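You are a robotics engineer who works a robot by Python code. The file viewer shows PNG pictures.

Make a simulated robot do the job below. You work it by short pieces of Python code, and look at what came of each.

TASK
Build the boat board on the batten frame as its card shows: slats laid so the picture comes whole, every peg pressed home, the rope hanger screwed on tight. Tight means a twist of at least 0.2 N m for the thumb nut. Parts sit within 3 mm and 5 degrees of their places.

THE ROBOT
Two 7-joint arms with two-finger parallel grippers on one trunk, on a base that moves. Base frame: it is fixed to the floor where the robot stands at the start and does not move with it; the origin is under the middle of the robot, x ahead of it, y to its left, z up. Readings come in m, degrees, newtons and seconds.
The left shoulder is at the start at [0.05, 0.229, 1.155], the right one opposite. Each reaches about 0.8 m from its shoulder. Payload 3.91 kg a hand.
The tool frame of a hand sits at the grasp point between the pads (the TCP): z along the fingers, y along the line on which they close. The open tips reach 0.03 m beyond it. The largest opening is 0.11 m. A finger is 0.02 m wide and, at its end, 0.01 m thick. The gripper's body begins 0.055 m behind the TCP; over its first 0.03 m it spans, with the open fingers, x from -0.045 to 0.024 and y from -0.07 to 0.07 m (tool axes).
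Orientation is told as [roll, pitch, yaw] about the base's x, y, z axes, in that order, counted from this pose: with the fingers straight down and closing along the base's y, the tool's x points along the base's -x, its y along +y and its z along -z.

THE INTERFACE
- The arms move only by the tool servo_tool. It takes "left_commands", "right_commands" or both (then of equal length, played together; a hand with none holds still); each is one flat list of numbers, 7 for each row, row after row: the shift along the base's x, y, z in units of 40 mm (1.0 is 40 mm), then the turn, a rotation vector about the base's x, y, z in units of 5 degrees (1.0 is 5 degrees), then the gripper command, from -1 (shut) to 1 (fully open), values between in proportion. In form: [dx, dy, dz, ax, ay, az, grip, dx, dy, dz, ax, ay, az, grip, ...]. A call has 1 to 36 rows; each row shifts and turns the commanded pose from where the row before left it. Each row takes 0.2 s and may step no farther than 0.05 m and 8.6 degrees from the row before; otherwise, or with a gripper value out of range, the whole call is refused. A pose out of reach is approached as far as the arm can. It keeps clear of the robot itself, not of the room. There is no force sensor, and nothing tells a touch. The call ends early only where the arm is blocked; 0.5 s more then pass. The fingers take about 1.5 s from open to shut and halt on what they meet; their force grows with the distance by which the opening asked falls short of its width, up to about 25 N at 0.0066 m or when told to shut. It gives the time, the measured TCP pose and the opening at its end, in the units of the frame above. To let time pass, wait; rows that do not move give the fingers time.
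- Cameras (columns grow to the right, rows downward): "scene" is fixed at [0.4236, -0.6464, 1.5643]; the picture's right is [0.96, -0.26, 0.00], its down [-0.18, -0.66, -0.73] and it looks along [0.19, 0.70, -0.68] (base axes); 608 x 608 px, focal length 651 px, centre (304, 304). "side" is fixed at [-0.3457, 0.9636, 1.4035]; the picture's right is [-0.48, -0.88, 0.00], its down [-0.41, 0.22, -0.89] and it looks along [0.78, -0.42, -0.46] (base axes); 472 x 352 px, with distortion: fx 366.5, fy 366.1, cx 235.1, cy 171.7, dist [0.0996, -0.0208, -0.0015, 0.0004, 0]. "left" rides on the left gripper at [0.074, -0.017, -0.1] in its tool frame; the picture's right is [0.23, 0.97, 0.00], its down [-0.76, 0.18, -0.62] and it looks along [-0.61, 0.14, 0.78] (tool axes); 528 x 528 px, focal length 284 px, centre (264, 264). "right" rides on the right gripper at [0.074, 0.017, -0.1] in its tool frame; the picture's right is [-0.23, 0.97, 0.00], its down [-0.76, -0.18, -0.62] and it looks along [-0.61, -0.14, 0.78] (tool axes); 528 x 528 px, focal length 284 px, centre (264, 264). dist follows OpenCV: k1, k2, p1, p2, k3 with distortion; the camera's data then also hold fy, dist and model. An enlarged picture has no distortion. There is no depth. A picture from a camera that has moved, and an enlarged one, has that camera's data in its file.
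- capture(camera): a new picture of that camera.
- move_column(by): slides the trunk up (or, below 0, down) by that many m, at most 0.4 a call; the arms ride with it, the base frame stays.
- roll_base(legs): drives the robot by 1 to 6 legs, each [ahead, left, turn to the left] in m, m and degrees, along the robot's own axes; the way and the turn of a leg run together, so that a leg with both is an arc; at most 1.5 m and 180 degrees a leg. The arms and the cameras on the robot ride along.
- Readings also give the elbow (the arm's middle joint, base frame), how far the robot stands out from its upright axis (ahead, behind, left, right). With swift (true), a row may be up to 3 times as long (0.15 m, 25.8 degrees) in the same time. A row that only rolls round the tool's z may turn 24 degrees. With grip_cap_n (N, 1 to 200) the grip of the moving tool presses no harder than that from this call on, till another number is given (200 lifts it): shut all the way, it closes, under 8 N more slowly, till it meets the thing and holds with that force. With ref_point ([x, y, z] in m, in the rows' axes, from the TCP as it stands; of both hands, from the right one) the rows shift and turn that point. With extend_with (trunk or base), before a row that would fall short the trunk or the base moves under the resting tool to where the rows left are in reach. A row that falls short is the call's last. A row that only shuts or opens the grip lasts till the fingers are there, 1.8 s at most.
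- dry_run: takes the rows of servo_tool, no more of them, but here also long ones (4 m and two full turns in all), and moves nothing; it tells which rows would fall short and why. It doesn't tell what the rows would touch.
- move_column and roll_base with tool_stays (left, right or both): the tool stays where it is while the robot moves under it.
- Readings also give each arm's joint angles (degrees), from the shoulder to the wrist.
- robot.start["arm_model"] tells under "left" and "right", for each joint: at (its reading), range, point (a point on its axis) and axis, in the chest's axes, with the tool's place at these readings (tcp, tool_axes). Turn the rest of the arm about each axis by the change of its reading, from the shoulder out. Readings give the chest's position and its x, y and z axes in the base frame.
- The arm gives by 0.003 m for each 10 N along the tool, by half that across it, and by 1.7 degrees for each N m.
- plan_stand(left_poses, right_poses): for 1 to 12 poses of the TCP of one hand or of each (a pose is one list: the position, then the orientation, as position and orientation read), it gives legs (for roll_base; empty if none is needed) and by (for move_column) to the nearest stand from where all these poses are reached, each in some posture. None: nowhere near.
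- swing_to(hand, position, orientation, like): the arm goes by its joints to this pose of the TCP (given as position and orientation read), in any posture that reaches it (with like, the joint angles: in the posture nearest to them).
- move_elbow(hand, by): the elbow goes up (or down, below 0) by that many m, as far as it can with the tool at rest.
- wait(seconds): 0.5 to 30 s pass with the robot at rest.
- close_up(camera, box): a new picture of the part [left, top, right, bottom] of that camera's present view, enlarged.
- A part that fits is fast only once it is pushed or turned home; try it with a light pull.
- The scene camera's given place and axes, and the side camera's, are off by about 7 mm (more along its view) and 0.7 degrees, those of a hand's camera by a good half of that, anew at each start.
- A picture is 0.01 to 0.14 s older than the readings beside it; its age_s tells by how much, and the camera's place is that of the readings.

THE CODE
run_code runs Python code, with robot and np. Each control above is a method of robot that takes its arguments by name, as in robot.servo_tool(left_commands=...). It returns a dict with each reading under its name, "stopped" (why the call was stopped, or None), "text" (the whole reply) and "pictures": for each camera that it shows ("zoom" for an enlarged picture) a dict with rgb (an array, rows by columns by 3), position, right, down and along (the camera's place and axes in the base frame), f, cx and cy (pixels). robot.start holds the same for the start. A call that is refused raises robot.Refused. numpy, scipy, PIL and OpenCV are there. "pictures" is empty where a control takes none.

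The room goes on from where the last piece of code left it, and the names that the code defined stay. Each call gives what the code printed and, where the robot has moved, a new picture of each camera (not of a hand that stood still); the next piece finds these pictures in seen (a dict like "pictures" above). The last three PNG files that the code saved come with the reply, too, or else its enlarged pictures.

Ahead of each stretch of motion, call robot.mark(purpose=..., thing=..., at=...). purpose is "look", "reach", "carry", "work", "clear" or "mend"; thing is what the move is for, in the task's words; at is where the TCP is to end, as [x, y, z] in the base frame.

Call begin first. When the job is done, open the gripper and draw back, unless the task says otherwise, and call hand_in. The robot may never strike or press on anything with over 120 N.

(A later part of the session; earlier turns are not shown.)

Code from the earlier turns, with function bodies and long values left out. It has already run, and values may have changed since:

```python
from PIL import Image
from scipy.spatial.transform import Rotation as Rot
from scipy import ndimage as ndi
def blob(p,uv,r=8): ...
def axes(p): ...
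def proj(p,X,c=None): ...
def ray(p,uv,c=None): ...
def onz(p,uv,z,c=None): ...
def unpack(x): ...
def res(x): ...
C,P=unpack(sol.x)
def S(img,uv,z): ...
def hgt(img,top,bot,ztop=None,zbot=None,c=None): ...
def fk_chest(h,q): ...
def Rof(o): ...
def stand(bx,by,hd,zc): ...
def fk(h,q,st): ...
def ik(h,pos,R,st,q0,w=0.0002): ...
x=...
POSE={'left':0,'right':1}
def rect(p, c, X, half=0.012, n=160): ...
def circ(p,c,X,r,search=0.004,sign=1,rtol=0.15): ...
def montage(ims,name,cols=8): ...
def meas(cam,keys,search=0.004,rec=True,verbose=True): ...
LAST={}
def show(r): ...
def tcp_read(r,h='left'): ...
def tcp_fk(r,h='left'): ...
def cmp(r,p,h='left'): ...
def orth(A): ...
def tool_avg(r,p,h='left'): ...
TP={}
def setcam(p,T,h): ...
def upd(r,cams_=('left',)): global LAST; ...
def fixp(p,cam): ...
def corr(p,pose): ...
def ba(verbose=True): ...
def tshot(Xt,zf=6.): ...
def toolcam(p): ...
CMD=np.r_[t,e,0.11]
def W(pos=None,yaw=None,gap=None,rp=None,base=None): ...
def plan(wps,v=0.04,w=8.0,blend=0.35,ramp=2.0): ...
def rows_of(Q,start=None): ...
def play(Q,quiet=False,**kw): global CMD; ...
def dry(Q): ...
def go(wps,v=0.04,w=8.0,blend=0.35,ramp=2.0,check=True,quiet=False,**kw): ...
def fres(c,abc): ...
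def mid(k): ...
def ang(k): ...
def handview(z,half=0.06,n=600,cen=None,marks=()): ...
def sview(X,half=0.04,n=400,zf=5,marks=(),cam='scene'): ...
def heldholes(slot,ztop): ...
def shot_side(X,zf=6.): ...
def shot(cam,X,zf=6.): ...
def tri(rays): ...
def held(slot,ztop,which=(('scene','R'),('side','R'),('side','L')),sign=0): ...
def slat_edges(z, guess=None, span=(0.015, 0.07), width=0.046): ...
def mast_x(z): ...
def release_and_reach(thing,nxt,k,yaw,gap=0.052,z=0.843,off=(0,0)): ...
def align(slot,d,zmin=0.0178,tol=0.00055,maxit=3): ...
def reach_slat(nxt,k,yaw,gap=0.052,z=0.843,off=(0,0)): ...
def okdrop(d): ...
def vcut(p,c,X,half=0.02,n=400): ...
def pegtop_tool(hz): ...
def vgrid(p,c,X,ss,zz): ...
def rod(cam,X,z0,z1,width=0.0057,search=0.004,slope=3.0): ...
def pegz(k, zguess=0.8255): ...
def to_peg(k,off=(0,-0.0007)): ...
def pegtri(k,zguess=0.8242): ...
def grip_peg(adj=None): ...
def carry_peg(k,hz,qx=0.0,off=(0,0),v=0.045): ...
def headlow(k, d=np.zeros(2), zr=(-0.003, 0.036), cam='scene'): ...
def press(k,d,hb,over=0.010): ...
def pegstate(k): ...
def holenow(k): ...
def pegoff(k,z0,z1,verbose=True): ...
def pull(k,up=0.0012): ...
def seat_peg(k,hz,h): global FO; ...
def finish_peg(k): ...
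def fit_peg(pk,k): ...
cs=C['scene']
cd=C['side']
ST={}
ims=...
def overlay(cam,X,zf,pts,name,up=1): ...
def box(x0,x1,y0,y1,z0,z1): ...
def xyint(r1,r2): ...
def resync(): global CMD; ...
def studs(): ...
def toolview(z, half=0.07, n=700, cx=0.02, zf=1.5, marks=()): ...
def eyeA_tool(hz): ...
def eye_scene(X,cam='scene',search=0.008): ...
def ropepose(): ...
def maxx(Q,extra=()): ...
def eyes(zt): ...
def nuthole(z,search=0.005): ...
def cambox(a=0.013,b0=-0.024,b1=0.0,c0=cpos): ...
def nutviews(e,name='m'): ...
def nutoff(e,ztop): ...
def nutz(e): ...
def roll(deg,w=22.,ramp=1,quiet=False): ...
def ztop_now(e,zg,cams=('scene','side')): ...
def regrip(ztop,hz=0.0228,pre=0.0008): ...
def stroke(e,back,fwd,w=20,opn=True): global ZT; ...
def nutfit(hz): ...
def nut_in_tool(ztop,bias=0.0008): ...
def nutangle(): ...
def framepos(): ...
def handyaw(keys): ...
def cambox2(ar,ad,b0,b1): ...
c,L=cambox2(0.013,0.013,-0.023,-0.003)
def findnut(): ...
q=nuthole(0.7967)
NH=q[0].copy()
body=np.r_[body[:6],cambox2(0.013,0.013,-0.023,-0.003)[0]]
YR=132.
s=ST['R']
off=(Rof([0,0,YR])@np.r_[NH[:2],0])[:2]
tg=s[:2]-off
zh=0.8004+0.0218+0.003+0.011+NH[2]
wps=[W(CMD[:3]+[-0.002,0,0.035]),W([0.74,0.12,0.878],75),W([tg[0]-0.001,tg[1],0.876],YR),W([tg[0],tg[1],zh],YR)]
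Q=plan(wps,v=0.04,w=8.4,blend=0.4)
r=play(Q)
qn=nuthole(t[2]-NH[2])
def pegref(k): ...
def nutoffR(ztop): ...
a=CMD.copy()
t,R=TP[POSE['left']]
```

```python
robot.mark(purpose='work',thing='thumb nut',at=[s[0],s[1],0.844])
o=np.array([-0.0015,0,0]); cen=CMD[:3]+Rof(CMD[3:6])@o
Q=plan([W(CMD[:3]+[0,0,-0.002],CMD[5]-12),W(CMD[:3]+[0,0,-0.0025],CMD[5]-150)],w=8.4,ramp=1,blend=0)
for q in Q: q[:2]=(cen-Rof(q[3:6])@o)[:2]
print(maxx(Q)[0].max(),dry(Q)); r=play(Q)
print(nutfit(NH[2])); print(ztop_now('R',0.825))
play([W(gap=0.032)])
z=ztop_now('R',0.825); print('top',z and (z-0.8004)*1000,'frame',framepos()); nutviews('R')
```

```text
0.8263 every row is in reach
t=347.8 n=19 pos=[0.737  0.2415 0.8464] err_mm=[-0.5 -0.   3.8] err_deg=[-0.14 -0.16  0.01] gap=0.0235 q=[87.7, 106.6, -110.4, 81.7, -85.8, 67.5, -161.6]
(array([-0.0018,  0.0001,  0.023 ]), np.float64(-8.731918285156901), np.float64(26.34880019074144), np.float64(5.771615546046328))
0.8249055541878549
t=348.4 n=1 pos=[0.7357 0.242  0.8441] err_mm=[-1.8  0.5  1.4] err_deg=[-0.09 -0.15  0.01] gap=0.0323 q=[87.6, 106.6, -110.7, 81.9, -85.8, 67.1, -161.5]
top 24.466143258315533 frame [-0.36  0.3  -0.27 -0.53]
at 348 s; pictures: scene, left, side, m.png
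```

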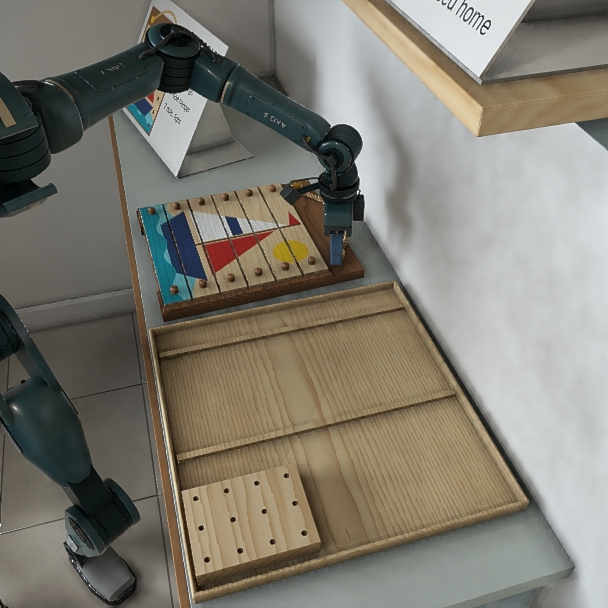

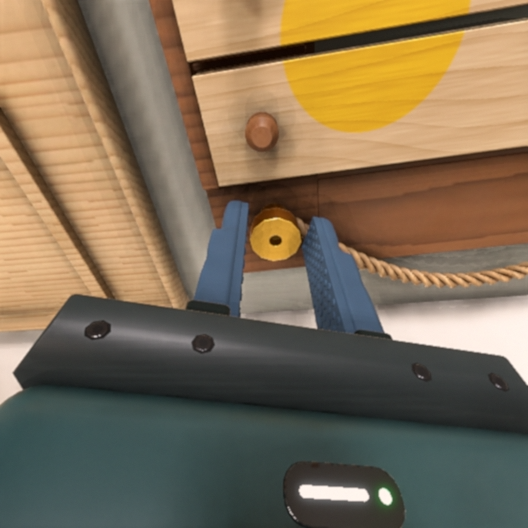

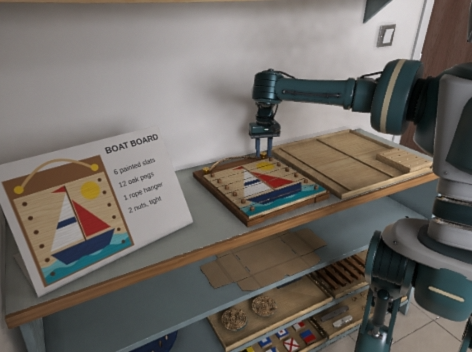

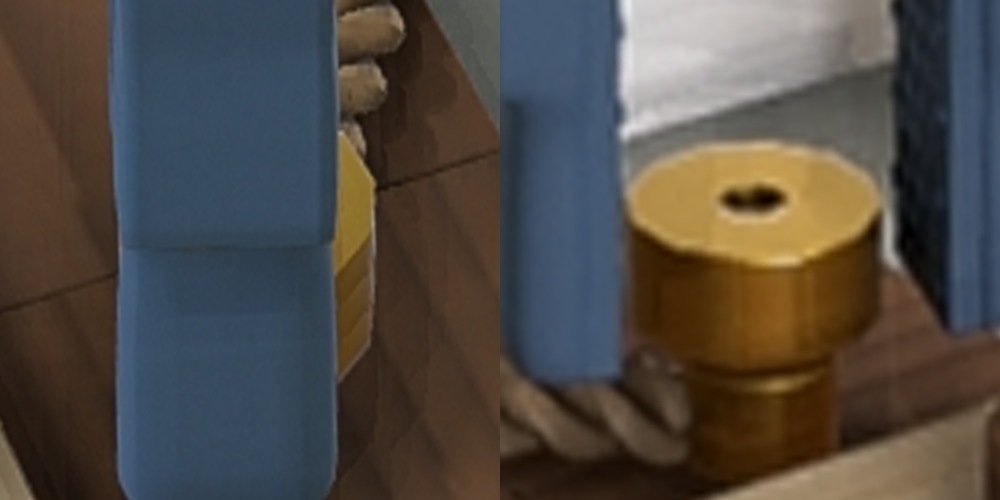

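```python
ST['R']=ST['R']+[-0.0003,-0.0003,0]; ZT=0.8004+0.0245
LEAN=2.5; PSI=CMD[5]
def leanW(pos,psi,gap,th):
    Rm=Rot.from_euler('y',-th,degrees=True)*Rot.from_euler('z',psi,degrees=True); e=Rm.as_euler('xyz',degrees=True); e[2]+=360*round((psi-e[2])/360)
    return np.r_[pos,e,gap]
def steps(total,w,ramp=1):
    n=1
    while True:
        k=np.arange(n)+1; sp_=np.minimum(1,np.minimum(k,n+1-k)/(ramp+1))
        if sp_.sum()*w>=abs(total): break
        n+=1
    return np.cumsum(sp_)/sp_.sum()*total
def roll(deg,w=22.,ramp=1,quiet=False,pre=()):
    global PSI
    pre=list(pre); b=pre[-1] if pre else CMD; p0=PSI
    Q=np.array(pre+[leanW(b[:3],p0+d,b[6],LEAN) for d in steps(deg,w,ramp)]); mx=maxx(Q)[0].max(); assert mx<0.8365,mx
    d=dry(Q); assert 'every row is in reach' in d,d
    PSI=p0+deg
    return play(Q,quiet=quiet)
def nut_in_tool(ztop,bias=0.0012):
    t,R=TP[POSE['left']]; o=nutfit(t[2]+bias-ztop); q=o[0]
    ax=R@q-(np.array([0,0,0.0035]))   # middle of the gripped band, from the TCP
    e=R.T@ax; return q,(R@np.r_[e[:2],0])[:2]
t,R=TP[POSE['left']]; hz=t[2]+0.0012-ZT; qq=nuthole(t[2]-hz)[0]; dxy=(R@np.r_[qq[:2],0])[:2]; print(qq,dxy)
tgt=CMD[:3]+np.r_[dxy*0.85,0.0228-hz]+[-0.0265*np.sin(np.radians(LEAN)),0,0]
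pre=[leanW((CMD[:3]+tgt)/2,PSI+7,0.032,LEAN/2),leanW(tgt,PSI+15,0.032,LEAN)]; PSI+=15
r=roll(300,pre=pre)
print(nut_in_tool(ZT),nutfit(TP[POSE['left']][0][2]+0.0012-ZT)); nutviews('R')
```

```text
[-0.0029 -0.0003  0.0204] [ 0.0026 -0.0012]
t=352.3 n=17 pos=[0.7385 0.2401 0.8471] err_mm=[-0.1 -0.4  2. ] err_deg=[-0.17  0.12  0.33] gap=0.0323 q=[87.4, 107.5, -110.3, 83.6, -87.9, 65.4, 155.4]
(array([-0.0007, -0.    ,  0.0234]), array([ 0.0002, -0.0007])) (array([-0.0007, -0.    ,  0.0234]), np.float64(6.533037963696536), np.float64(26.154559433557637), np.float64(5.529210690850322))
at 352 s; pictures: scene, left, side, m.png
```

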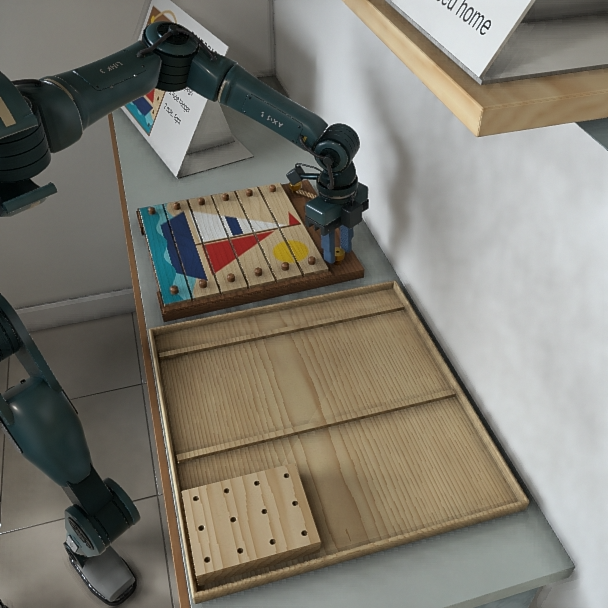

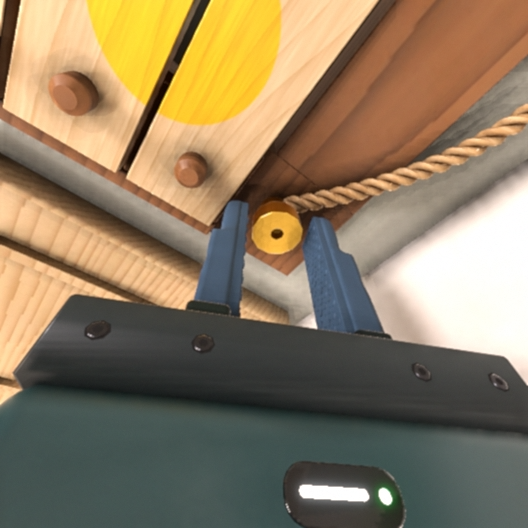

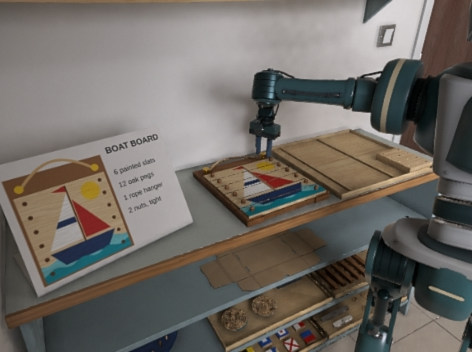

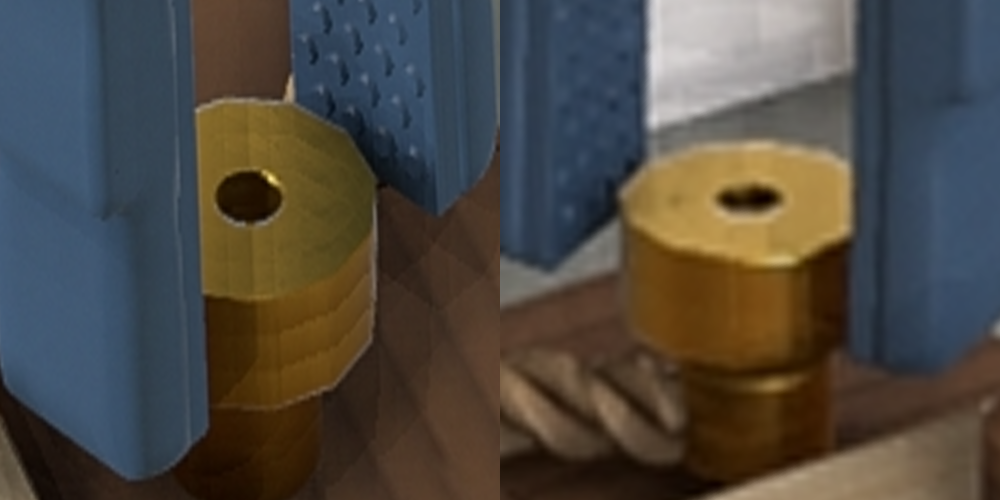

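```python
def nutangle():
    t,R=TP[POSE['left']]; o=nutfit(t[2]+0.0012-ZT); return round(o[1],1),round(o[2],1),np.round(o[0]*1000,1)
def stroke(e,back,fwd,w=20,opn=True):
    global ZT
    if back: roll(back,quiet=True)
    regrip(ZT,hz=0.0232,pre=0.0007); a0=nutangle()[0]
    r=roll(-fwd,w=w); ZT-=fwd/360*0.001; a1=nutangle()[0]
    if opn: play([W(gap=0.032)],quiet=True)
    z=ztop_now(e,ZT); print('angle',a0,a1,'top',None if z is None else round((z-0.8004)*1000,2),'expected',round((ZT-0.8004)*1000,2),'frame',framepos())
stroke('R',0,315)
stroke('R',315,315)
nutviews('R')
```

```text
regrip: nut in tool [-0.7 -0.  23.4] adj [ 0.  -0.5  0. ] gap 0.0231
t=357.6 n=17 pos=[0.7387 0.2403 0.8451] err_mm=[0.1 0.3 0.7] err_deg=[-0.43  0.08 -0.2 ] gap=0.023 q=[89.4, 107.6, -112.0, 83.4, -88.3, 65.5, -160.3]
angle 6.6 7.5 top 23.72 expected 23.63 frame [-0.38  0.32 -0.33 -0.56]
regrip: nut in tool [-0. -0. 23.] adj [0. 0. 0.] gap 0.0233
t=367.4 n=17 pos=[0.7383 0.24   0.8442] err_mm=[-0.3 -0.1  0.5] err_deg=[-0.31 -0.2   0.08] gap=0.0232 q=[88.6, 107.6, -111.4, 83.7, -88.5, 65.2, -159.6]
angle -7.5 -7.2 top 22.96 expected 22.75 frame [-0.38  0.32 -0.33 -0.57]
at 368 s; pictures: scene, left, side, m.png
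```

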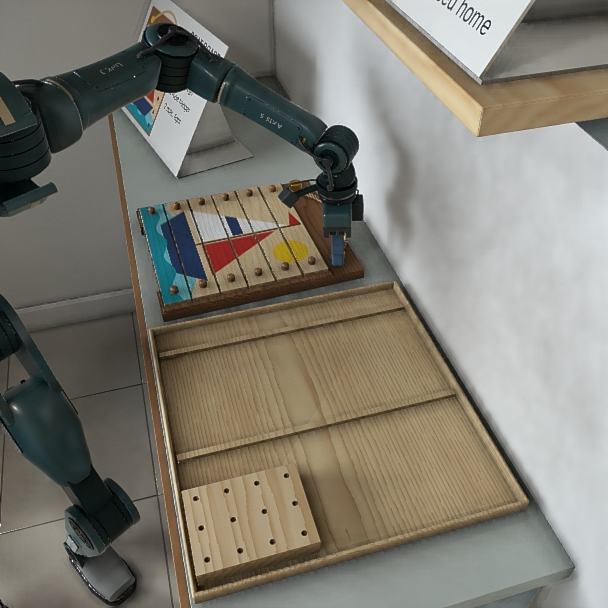

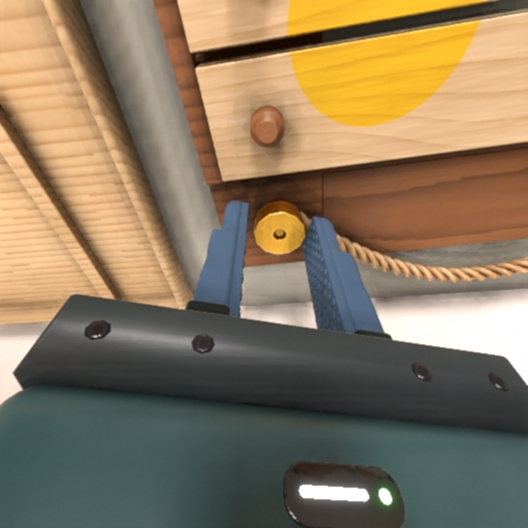

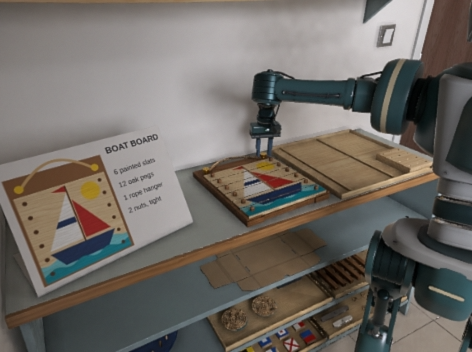

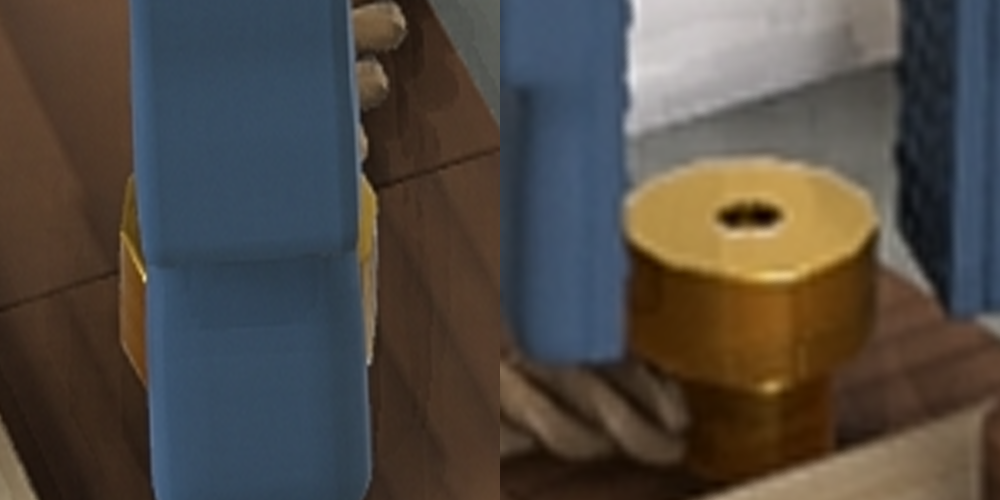

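```python
ZT=0.8004+0.02285
stroke('R',315,315)
roll(315,quiet=True); regrip(ZT,hz=0.0234,pre=0.0006); a0=nutangle()[0]; print(a0)
roll(-225,w=20); ZT-=0.000625; a1=nutangle()[0]; print(a1,LAST['left_finger_gap'])
if abs(a1-a0)<3:
    roll(-90,w=10); ZT-=0.00025; print(nutangle(),LAST['left_finger_gap'])
print('frame',framepos()); nutviews('R')
```

```text
regrip: nut in tool [-0.4  0.5 23.9] adj [0. 0. 0.] gap 0.0236
t=376.2 n=17 pos=[0.7386 0.2404 0.8442] err_mm=[0.  0.4 1.2] err_deg=[-0.21  0.2  -0.14] gap=0.0235 q=[88.9, 107.6, -111.5, 83.6, -88.4, 65.7, -160.0]
angle 7.3 7.5 top 21.75 expected 21.98 frame [-0.4   0.31 -0.38 -0.55]
regrip: nut in tool [ 0.5 -0.1 23.7] adj [-0.4  0.   0. ] gap 0.0232
-7.2
t=384.8 n=13 pos=[0.7378 0.2411 0.8438] err_mm=[-0.4  1.1  1.4] err_deg=[ 0.01  0.11 -0.26] gap=0.0232 q=[88.6, 107.5, -111.5, 83.6, -88.5, 65.5, -70.0]
-7.1 0.0232
t=387.1 n=10 pos=[0.7376 0.2403 0.8437] err_mm=[-0.6  0.2  1.3] err_deg=[-0.53 -0.02 -0.07] gap=0.0231 q=[90.4, 107.6, -113.1, 83.3, -88.6, 65.2, -160.1]
(np.float64(-7.2), np.float64(25.9), array([ 0.1,  0.2, 23.4])) 0.0231
frame [-0.6   0.38 -0.52 -0.73]
at 387 s; pictures: scene, left, side, m.png
```

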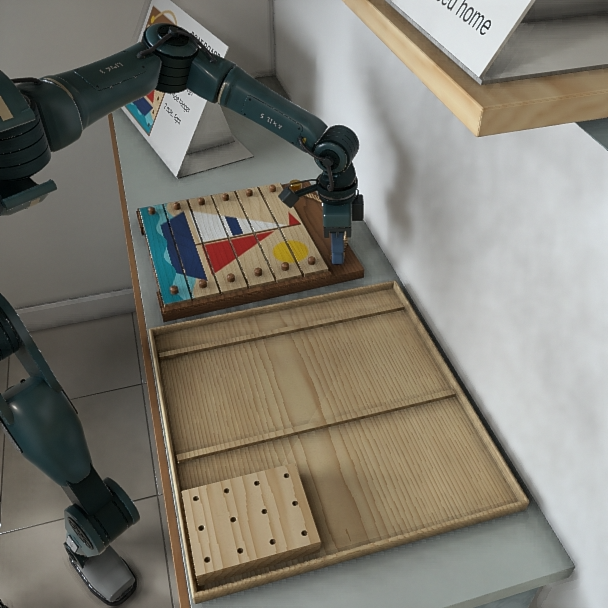

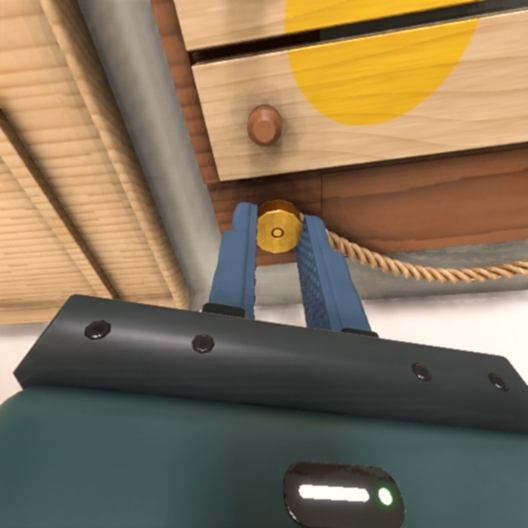

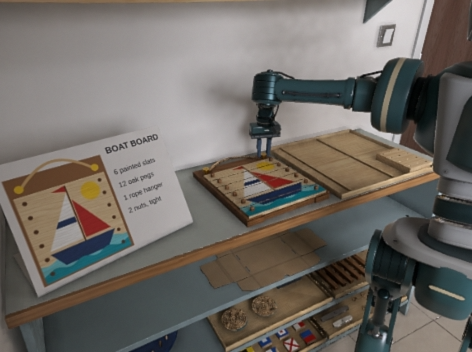

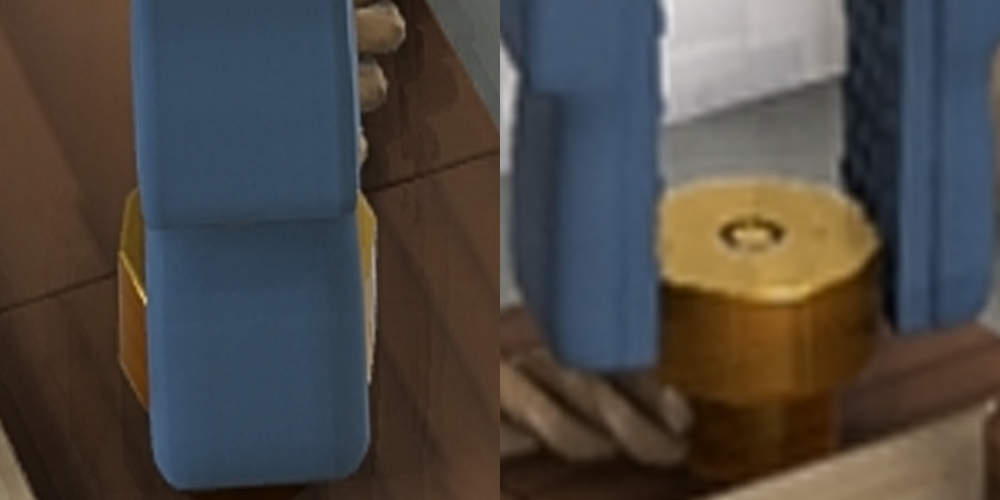

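```python
robot.mark(purpose="work",thing="thumb nut",at=[0.738,0.240,0.843])
print('before',nutangle(),LAST['left_orientation'],LAST['left_joint angles'])
play([W(gap=0.032)]); print('open',nutangle(),LAST['left_orientation'])
roll(135)
print(nutangle())
regrip(ZT,hz=0.0234,pre=0.0005); print(nutangle(),LAST['left_orientation'],LAST['left_joint angles'])
roll(-40,w=10); print(nutangle(),LAST['left_orientation'],LAST['left_finger_gap'])
```

```text
before (np.float64(-7.2), np.float64(25.9), array([ 0.1,  0.2, 23.4])) [0.2, -2.6, -18.1] [90.4, 107.6, -113.1, 83.3, -88.6, 65.2, -160.1]
t=387.6 n=1 pos=[0.738  0.2396 0.8433] err_mm=[-0.3 -0.4  0.9] err_deg=[-0.04 -0.17 -0.11] gap=0.0324 q=[90.3, 107.5, -113.0, 83.6, -89.1, 65.3, -159.6]
open (np.float64(-7.3), np.float64(25.8), array([ 0.3,  0.3, 23. ])) [0.8, -2.5, -18.1]
t=389.7 n=8 pos=[0.7369 0.2397 0.8437] err_mm=[-1.3 -0.3  1.3] err_deg=[0.22 0.14 0.09] gap=0.0324 q=[90.0, 107.3, -112.8, 83.5, -89.0, 65.6, -24.4]
(np.float64(8.5), np.float64(26.1), array([-0.6,  0.3, 23.4]))
regrip: nut in tool [-0.6  0.3 23.4] adj [-0.5  0.   0. ] gap 0.0237
(np.float64(8.5), np.float64(26.0), array([-0.4,  0.3, 23.2])) [-2.2, 0.9, 117.1] [89.9, 107.3, -112.8, 83.5, -89.0, 65.6, -24.4]
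t=392.0 n=5 pos=[0.737  0.2399 0.8432] err_mm=[-0.7 -0.2  1.3] err_deg=[-0.14  0.17  0.08] gap=0.0237 q=[89.3, 107.4, -112.4, 83.4, -88.4, 65.2, -64.8]
(np.float64(6.8), np.float64(26.2), array([-0.1, -0.2, 22.9])) [-2.3, -0.4, 77.1] 0.0237
at 392 s; pictures: scene, left, side, 1419_zoom.png, 1422_zoom.png, 1426_zoom.png
```

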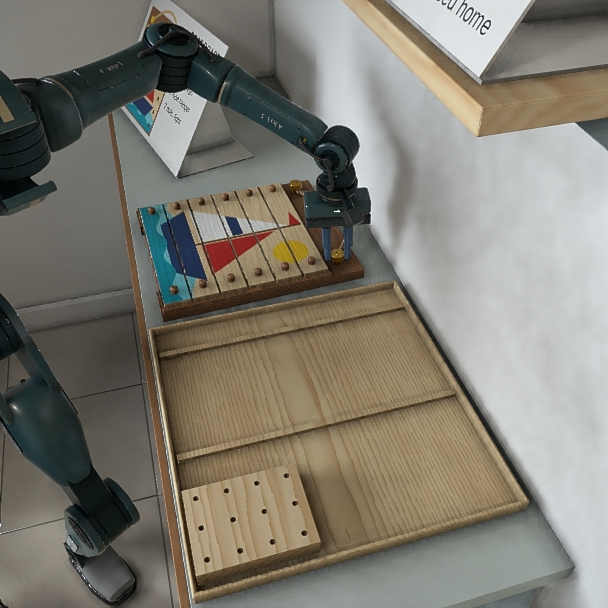

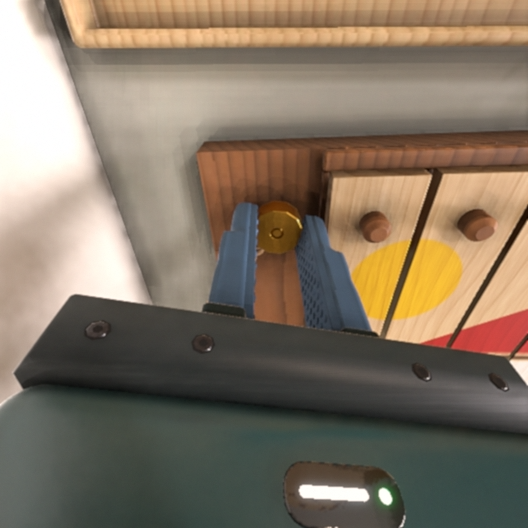

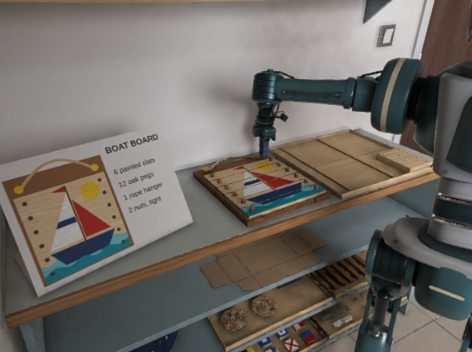

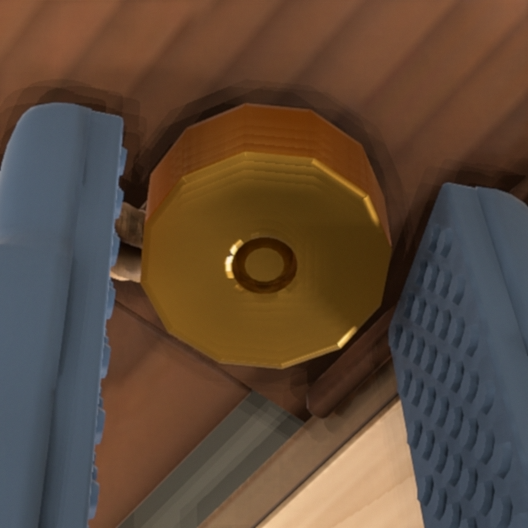

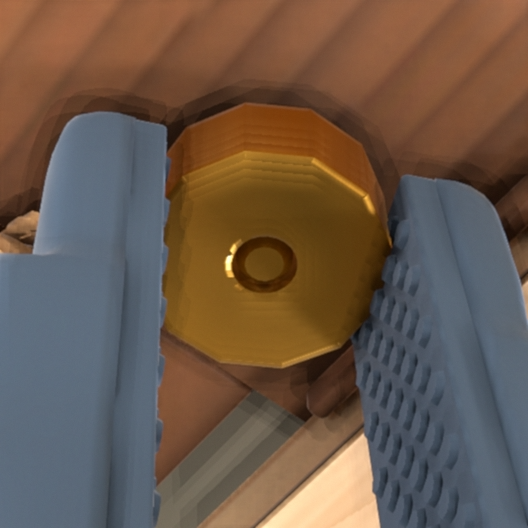

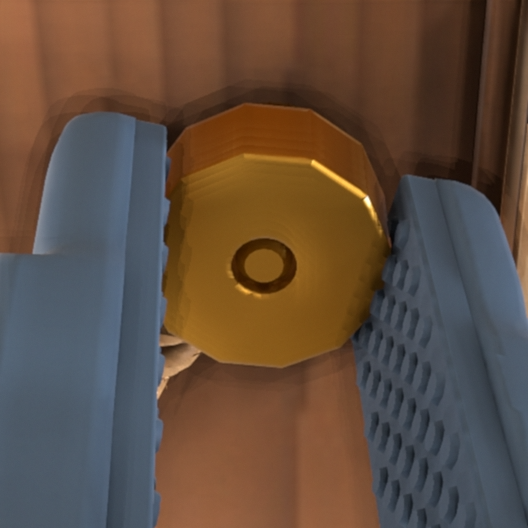

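```python
roll(-40,w=10); print(nutangle(),LAST['left_orientation'],LAST['left_finger_gap'],framepos())
```

```text
t=393.3 n=5 pos=[0.737  0.2395 0.8431] err_mm=[-0.7 -0.6  1.2] err_deg=[ 0.04  0.26 -0.23] gap=0.0249 q=[87.9, 107.2, -111.2, 83.6, -88.1, 65.3, -104.8]
(np.float64(10.7), np.float64(25.9), array([-0.8, -0. , 22.8])) [-1.3, -1.8, 36.8] 0.0249 [-0.59  0.37 -0.52 -0.73]
at 393 s; pictures: scene, left, side, 1431_zoom.png, 1432_zoom.png, 1433_zoom.png
```

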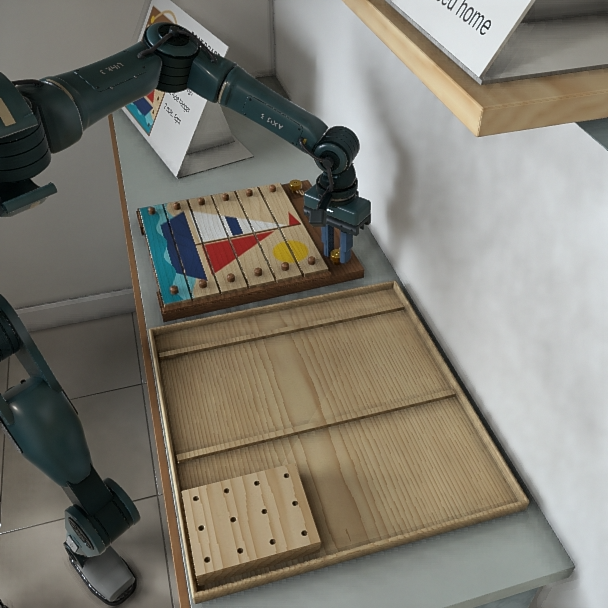

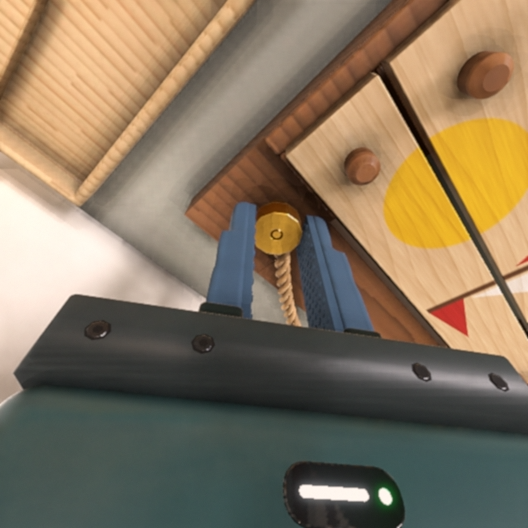

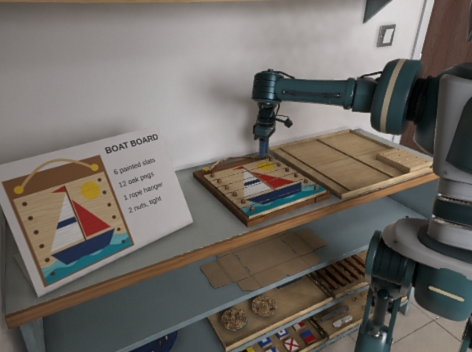

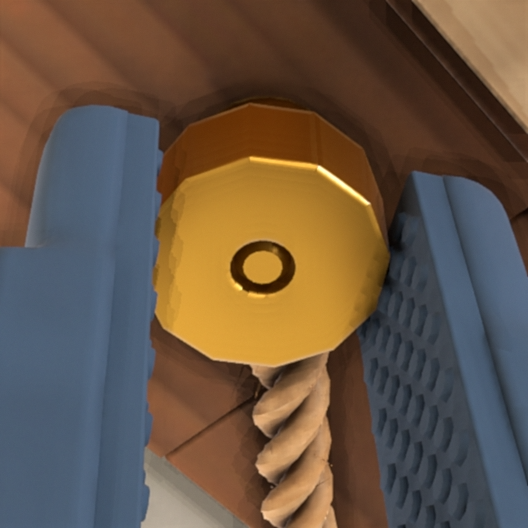

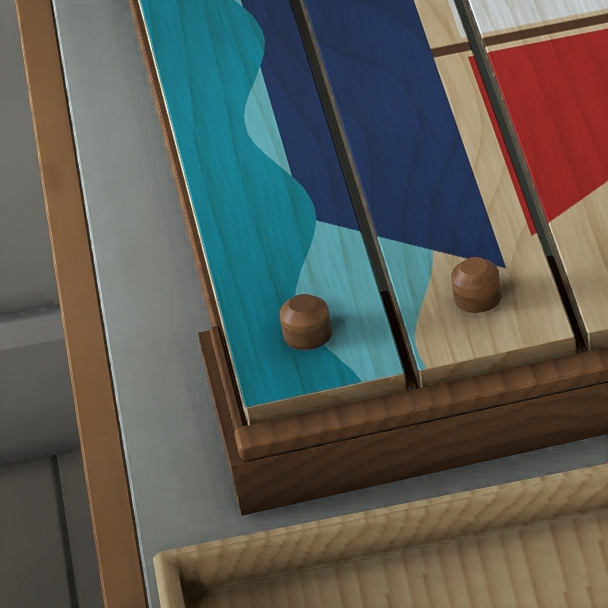

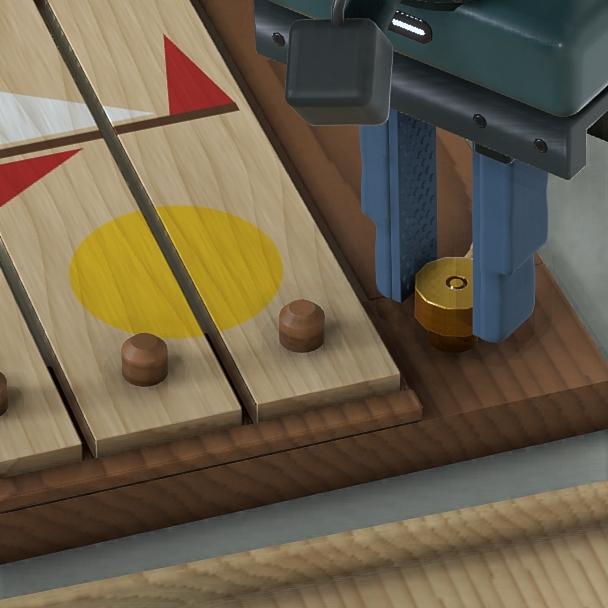

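```python
a0=nutangle()
roll(-24,w=8); a1=nutangle(); print(a0,a1,LAST['left_orientation'],LAST['left_finger_gap'],framepos())
pa=robot.capture(camera='left')['pictures']['left']; ra=dict(LAST); Ra=TP[POSE['left']]
Xp=np.r_[P['f5R'][:2]+[-0.0005,0.001],0.8247]
za=robot.close_up(camera='left',box=[240,0,500,260])['pictures']['zoom']
```

```text
t=394.3 n=4 pos=[0.7373 0.2404 0.8435] err_mm=[-0.4  0.4  1.6] err_deg=[ 0.04 -0.11  0.67] gap=0.0242 q=[90.0, 107.6, -112.8, 83.7, -89.1, 65.3, -127.8]
(np.float64(10.7), np.float64(25.9), array([-0.8, -0. , 22.8])) (np.float64(-12.6), np.float64(25.9), array([-0.4,  0.1, 23.2])) [-0.5, -2.5, 13.7] 0.0242 [-0.6   0.36 -0.52 -0.73]
at 394 s; pictures: scene, left, side, 1440_zoom.png, 1441_zoom.png, 1443_zoom.png
```

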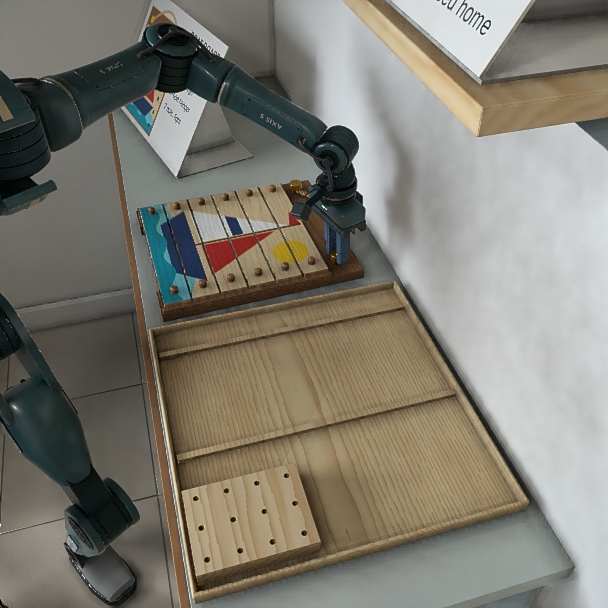

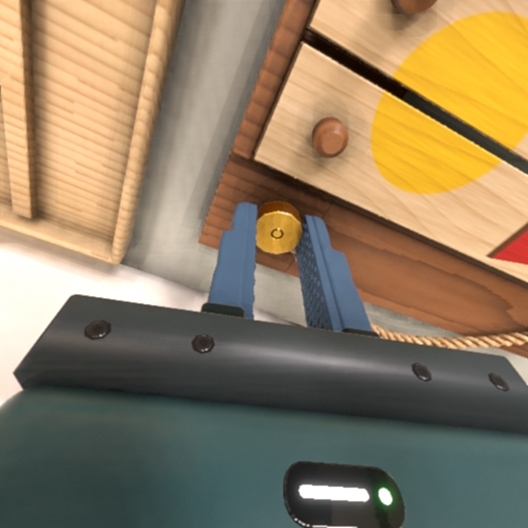

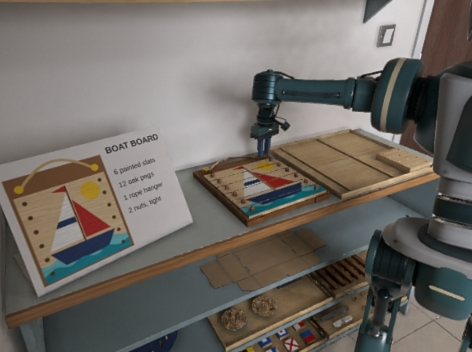

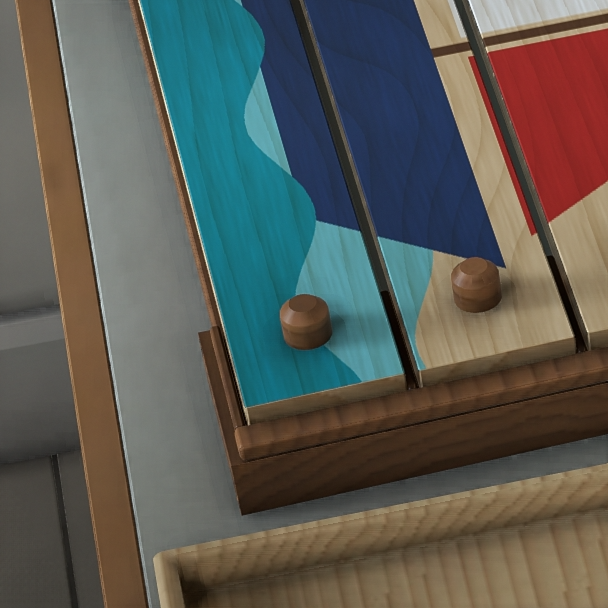

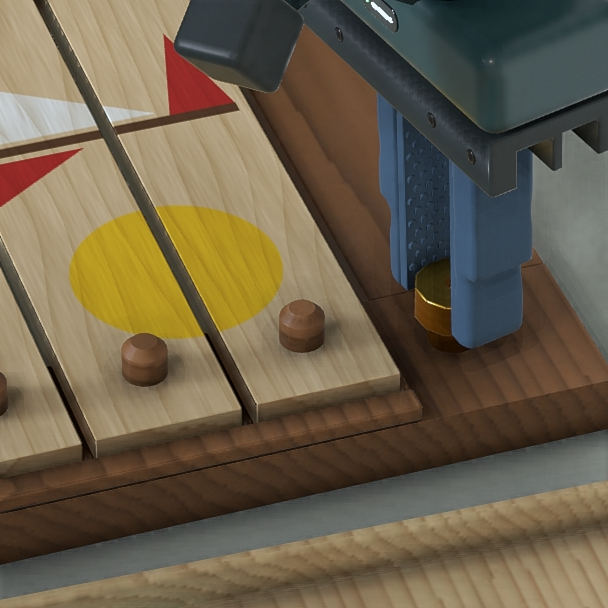

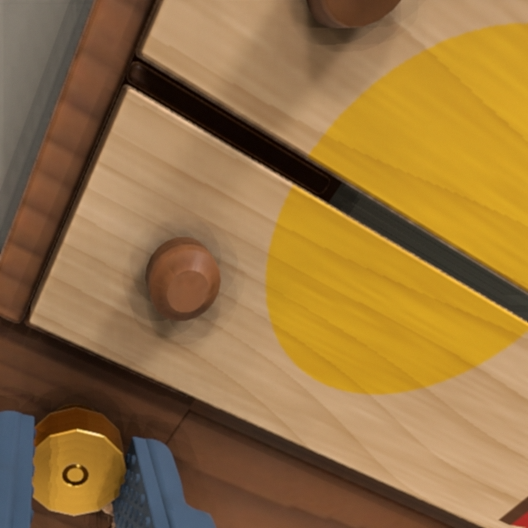

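```python
import cv2
robot.mark(purpose="clear",thing="thumb nut",at=[0.738,0.240,0.843])
play([W(gap=0.034)])
Rb=TP[POSE['left']]
print('readings: yaw',ra['left_orientation'],'->',LAST['left_orientation'],'q7',ra['left_joint angles'][6],LAST['left_joint angles'][6],'nut',nutangle())
print('rotvec',np.round(Rot.from_matrix(Rb[1]@Ra[1].T).as_rotvec(degrees=True),2))
zb=robot.close_up(camera='left',box=[240,0,500,260])['pictures']['zoom']
# rectify both pictures on the slat plane with the same camera pose and register them
def rect(p,ref,z=0.812,c=(0.690,0.275),half=0.04,n=800):
    u=np.linspace(-half,half,n); X,Y=np.meshgrid(c[0]+u,c[1]+u); Pw=np.stack([X,Y,np.full_like(X,z)],-1)-np.array(ref['position'])
    d=Pw@np.array(ref['along']); mx=ref['cx']+ref['f']*(Pw@np.array(ref['right']))/d; my=ref['cy']+ref['f']*(Pw@np.array(ref['down']))/d
    g=cv2.cvtColor(np.asarray(p['rgb']).astype(np.uint8),cv2.COLOR_RGB2GRAY).astype(np.float32)
    ok=((mx>8)&(mx<520)&(my>8)&(my<400)).astype(np.uint8)
    return cv2.remap(g,mx.astype(np.float32),my.astype(np.float32),cv2.INTER_LINEAR),ok
A,ok=rect(za,za); B,_=rect(zb,za)
wm=np.eye(2,3,dtype=np.float32)
cc,wm=cv2.findTransformECC(A,B,wm,cv2.MOTION_EUCLIDEAN,(3,200,1e-7),ok,5)
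ang=np.degrees(np.arctan2(wm[1,0],wm[0,0])); print('picture spring-back',round(ang,3),'deg =',round(abs(ang)/1.7,2),'N m',cc)
```

```text
t=394.9 n=1 pos=[0.7376 0.2402 0.8433] err_mm=[-0.1  0.1  1.4] err_deg=[-0.01 -0.17 -0.04] gap=0.0341 q=[90.0, 107.5, -112.8, 83.7, -89.2, 65.3, -128.4]
readings: yaw [-0.5, -2.5, 13.7] -> [-0.7, -2.6, 13.0] q7 -127.8 -128.4 nut (np.float64(-12.9), np.float64(25.8), array([-0.3,  0.2, 23. ]))
rotvec [-0.05 -0.07 -0.7 ]
picture spring-back 0.913 deg = 0.54 N m 0.9973885103485908
at 395 s; pictures: scene, left, side, 1447_zoom.png, 1448_zoom.png
```

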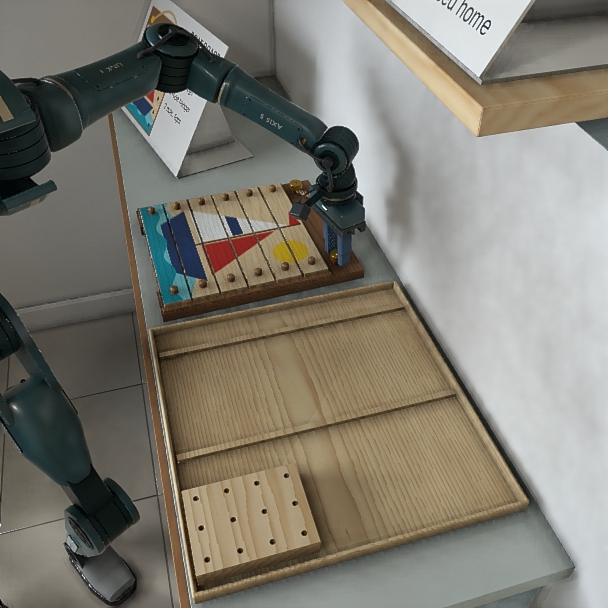

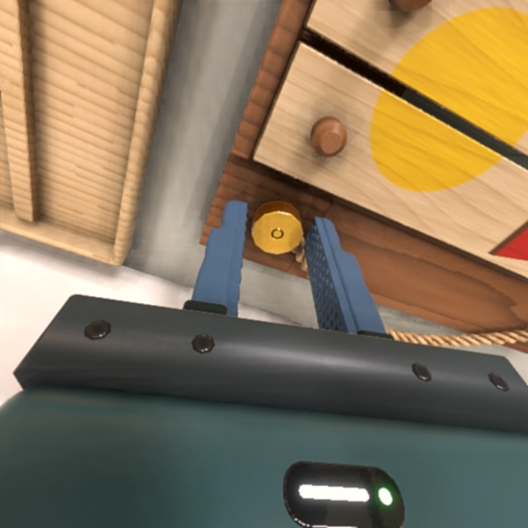

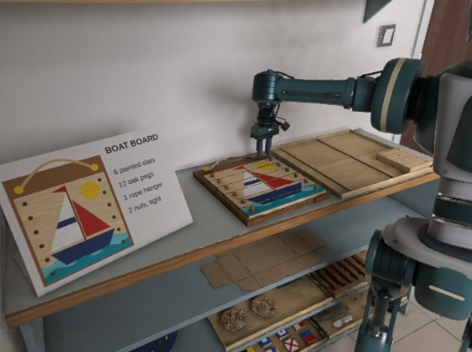

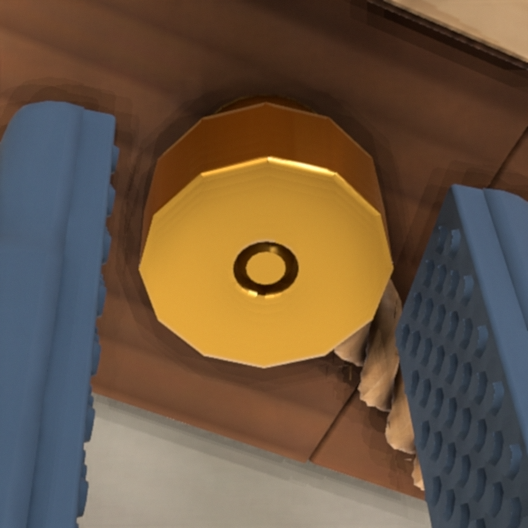

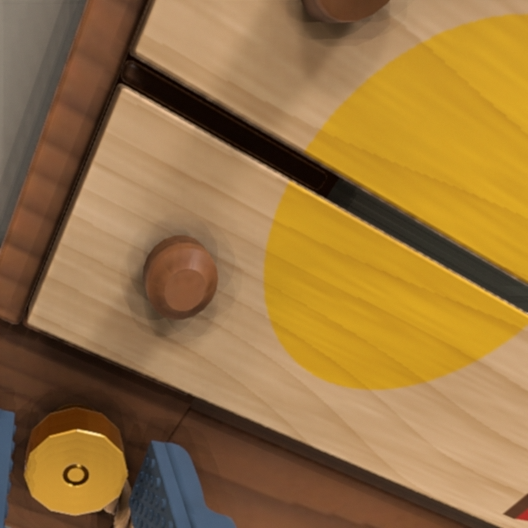

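```python
end=[0.50,0.20,1.02]
wps=[W([0.735,0.2401,0.895],gap=0.036),W([0.66,0.23,0.97],gap=0.09,rp=[0,0]),W(end,gap=0.11,rp=[0,0],yaw=0)]
Q=plan(wps); print(maxx(Q)[0].max(),len(Q)); print(np.round(Q,3)); d=dry(Q); print(d)
assert maxx(Q)[0].max()<0.8365 and 'every row is in reach' in d
robot.mark(purpose="clear",thing="boat board",at=end)
play(Q)
```

```text
0.7823 11
[[ 0.737  0.24   0.854 -0.563 -2.436 13.012  0.034]
 [ 0.736  0.24   0.878 -0.562 -2.433 13.012  0.035]
 [ 0.72   0.238  0.91  -0.449 -1.942 13.012  0.047]
 [ 0.694  0.235  0.936 -0.259 -1.119 13.012  0.065]
 [ 0.667  0.231  0.959 -0.094 -0.406 12.589  0.082]
 [ 0.636  0.225  0.976 -0.017 -0.073 10.858  0.092]
 [ 0.602  0.219  0.988  0.     0.     8.309  0.097]
 [ 0.568  0.213  0.999  0.     0.     5.539  0.101]
 [ 0.534  0.206  1.009  0.     0.     2.77   0.106]
 [ 0.511  0.202  1.016  0.     0.     0.923  0.109]
 [ 0.5    0.2    1.02   0.     0.     0.     0.11 ]]
every row is in reach
t=397.7 n=11 pos=[0.4994 0.2018 1.0212] err_mm=[-0.6  1.8  1.2] err_deg=[-0.08 -0.16  0.06] gap=0.1082 q=[91.5, 133.5, -76.8, 141.4, -79.5, 99.6, -109.1]
at 398 s; pictures: scene, left, side
```

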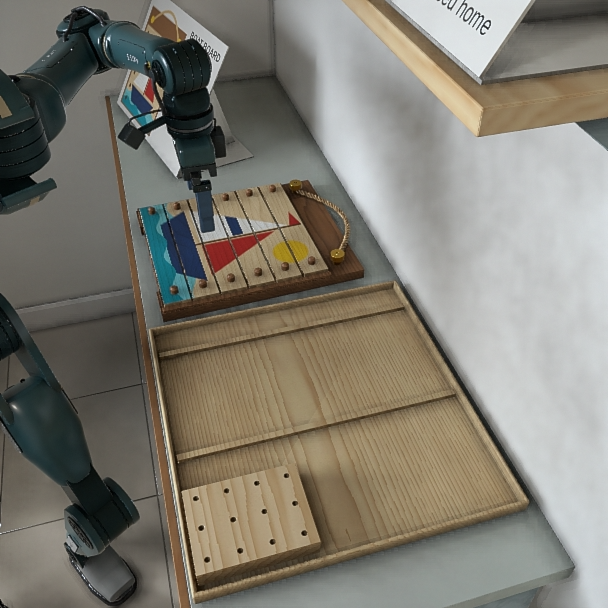

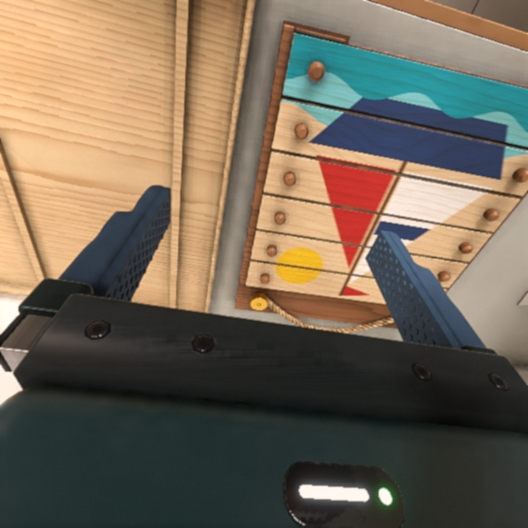

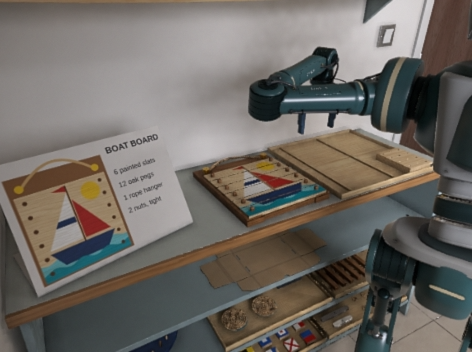

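```python
for i in range(6):
    for s in 'LR':
        try: pegstate(f't{i}{s}')
        except Exception as e: print(i,s,'err',e)
for e in 'LR':
    z=ztop_now(e,0.8214); print(e,'top',None if z is None else round((z-0.8004)*1000,2))
print(framepos())
from PIL import Image
a=robot.close_up(camera='scene',box=[130,130,380,380])['pictures']['zoom']['rgb']
b=robot.close_up(camera='side',box=[185,125,335,237])['pictures']['zoom']['rgb']
c=robot.close_up(camera='side',box=[0,125,230,297])['pictures']['zoom']['rgb']
H=608
ims=[Image.fromarray(np.asarray(x).astype(np.uint8)) for x in (a,b,c)]
ims=[im.resize((int(im.width*H/im.height),H)) for im in ims]
o=Image.new('RGB',(sum(i.width for i in ims),H)); x=0
for im in ims: o.paste(im,(x,0)); x+=im.width
o.save('final.png')
nutviews('R','nr'); nutviews('L','nl')
```

```text
STATE t0L off [-0.24  1.86] w [13.9, 13.9] gap scene (np.float64(0.4), np.float64(0.245)) side (np.float64(1.0), np.float64(0.092))
STATE t0R off [-1.71  1.8 ] w [13.9, 13.9] gap scene (np.float64(0.3), np.float64(0.234)) side (np.float64(0.4), np.float64(0.151))
STATE t1L off [-0.17  1.55] w [13.9, 13.9] gap scene (np.float64(0.4), np.float64(0.364)) side (np.float64(0.3), np.float64(0.202))
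STATE t1R off [-1.54  1.41] w [13.7, 13.9] gap scene (np.float64(0.5), np.float64(0.289)) side (np.float64(0.5), np.float64(0.241))
STATE t2L off [-1.67  2.  ] w [13.9, 13.7] gap scene (np.float64(-3.0), np.float64(0.029)) side (np.float64(1.3), np.float64(0.177))
STATE t2R off [-1.6   1.25] w [13.7, 13.9] gap scene (np.float64(0.4), np.float64(0.312)) side (np.float64(0.5), np.float64(0.232))
STATE t3L off [-0.21  1.06] w [13.7, 13.7] gap scene (np.float64(0.3), np.float64(0.359)) side (np.float64(0.3), np.float64(0.216))
STATE t3R off [-1.51  0.86] w [13.7, 13.9] gap scene (np.float64(0.6), np.float64(0.287)) side (np.float64(0.6), np.float64(0.255))
STATE t4L off [-0.24  0.62] w [13.7, 13.7] gap scene (np.float64(0.4), np.float64(0.339)) side (np.float64(0.3), np.float64(0.204))
STATE t4R off [-1.56  0.58] w [13.9, 13.9] gap scene (np.float64(0.4), np.float64(0.348)) side (np.float64(0.6), np.float64(0.273))
STATE t5L off [-0.15  0.46] w [13.9, 13.9] gap scene (np.float64(0.4), np.float64(0.341)) side (np.float64(0.5), np.float64(0.203))
STATE t5R off [-1.54  0.28] w [13.9, 13.9] gap scene (np.float64(0.5), np.float64(0.324)) side (np.float64(0.6), np.float64(0.254))
Traceback (most recent call last):
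  File "code124", line 6, in <module>
    z=ztop_now(e,0.8214); print(e,'top',None if z is None else round((z-0.8004)*1000,2))
  File "code102", line 5, in ztop_now
    X=np.r_[ST[e][:2],zg]; p=shot(cam,X); Y,R2,sc,v=circ(p,C[cam],X,0.0031,0.003,sign=1,rtol=0.05)
                                                    ~~~~^^^^^^^^^^^^^^^^^^^^^^^^^^^^^^^^^^^^^^^^^^
  File "code14", line 17, in circ
    half=r*1.6+search; n=int(2*half/0.0001); im=rect(p,c,X,half,n); px=2*half/n
                                                ~~~~^^^^^^^^^^^^^^
  File "code121", line 10, in rect
    u=np.linspace(-half,half,n); X,Y=np.meshgrid(c[0]+u,c[1]+u); Pw=np.stack([X,Y,np.full_like(X,z)],-1)-np.array(ref['position'])
                                                 ~^^^
TypeError: 'float' object is not subscriptable
at 398 s; pictures: 1500_zoom.png, 1501_zoom.png, 1502_zoom.png
```

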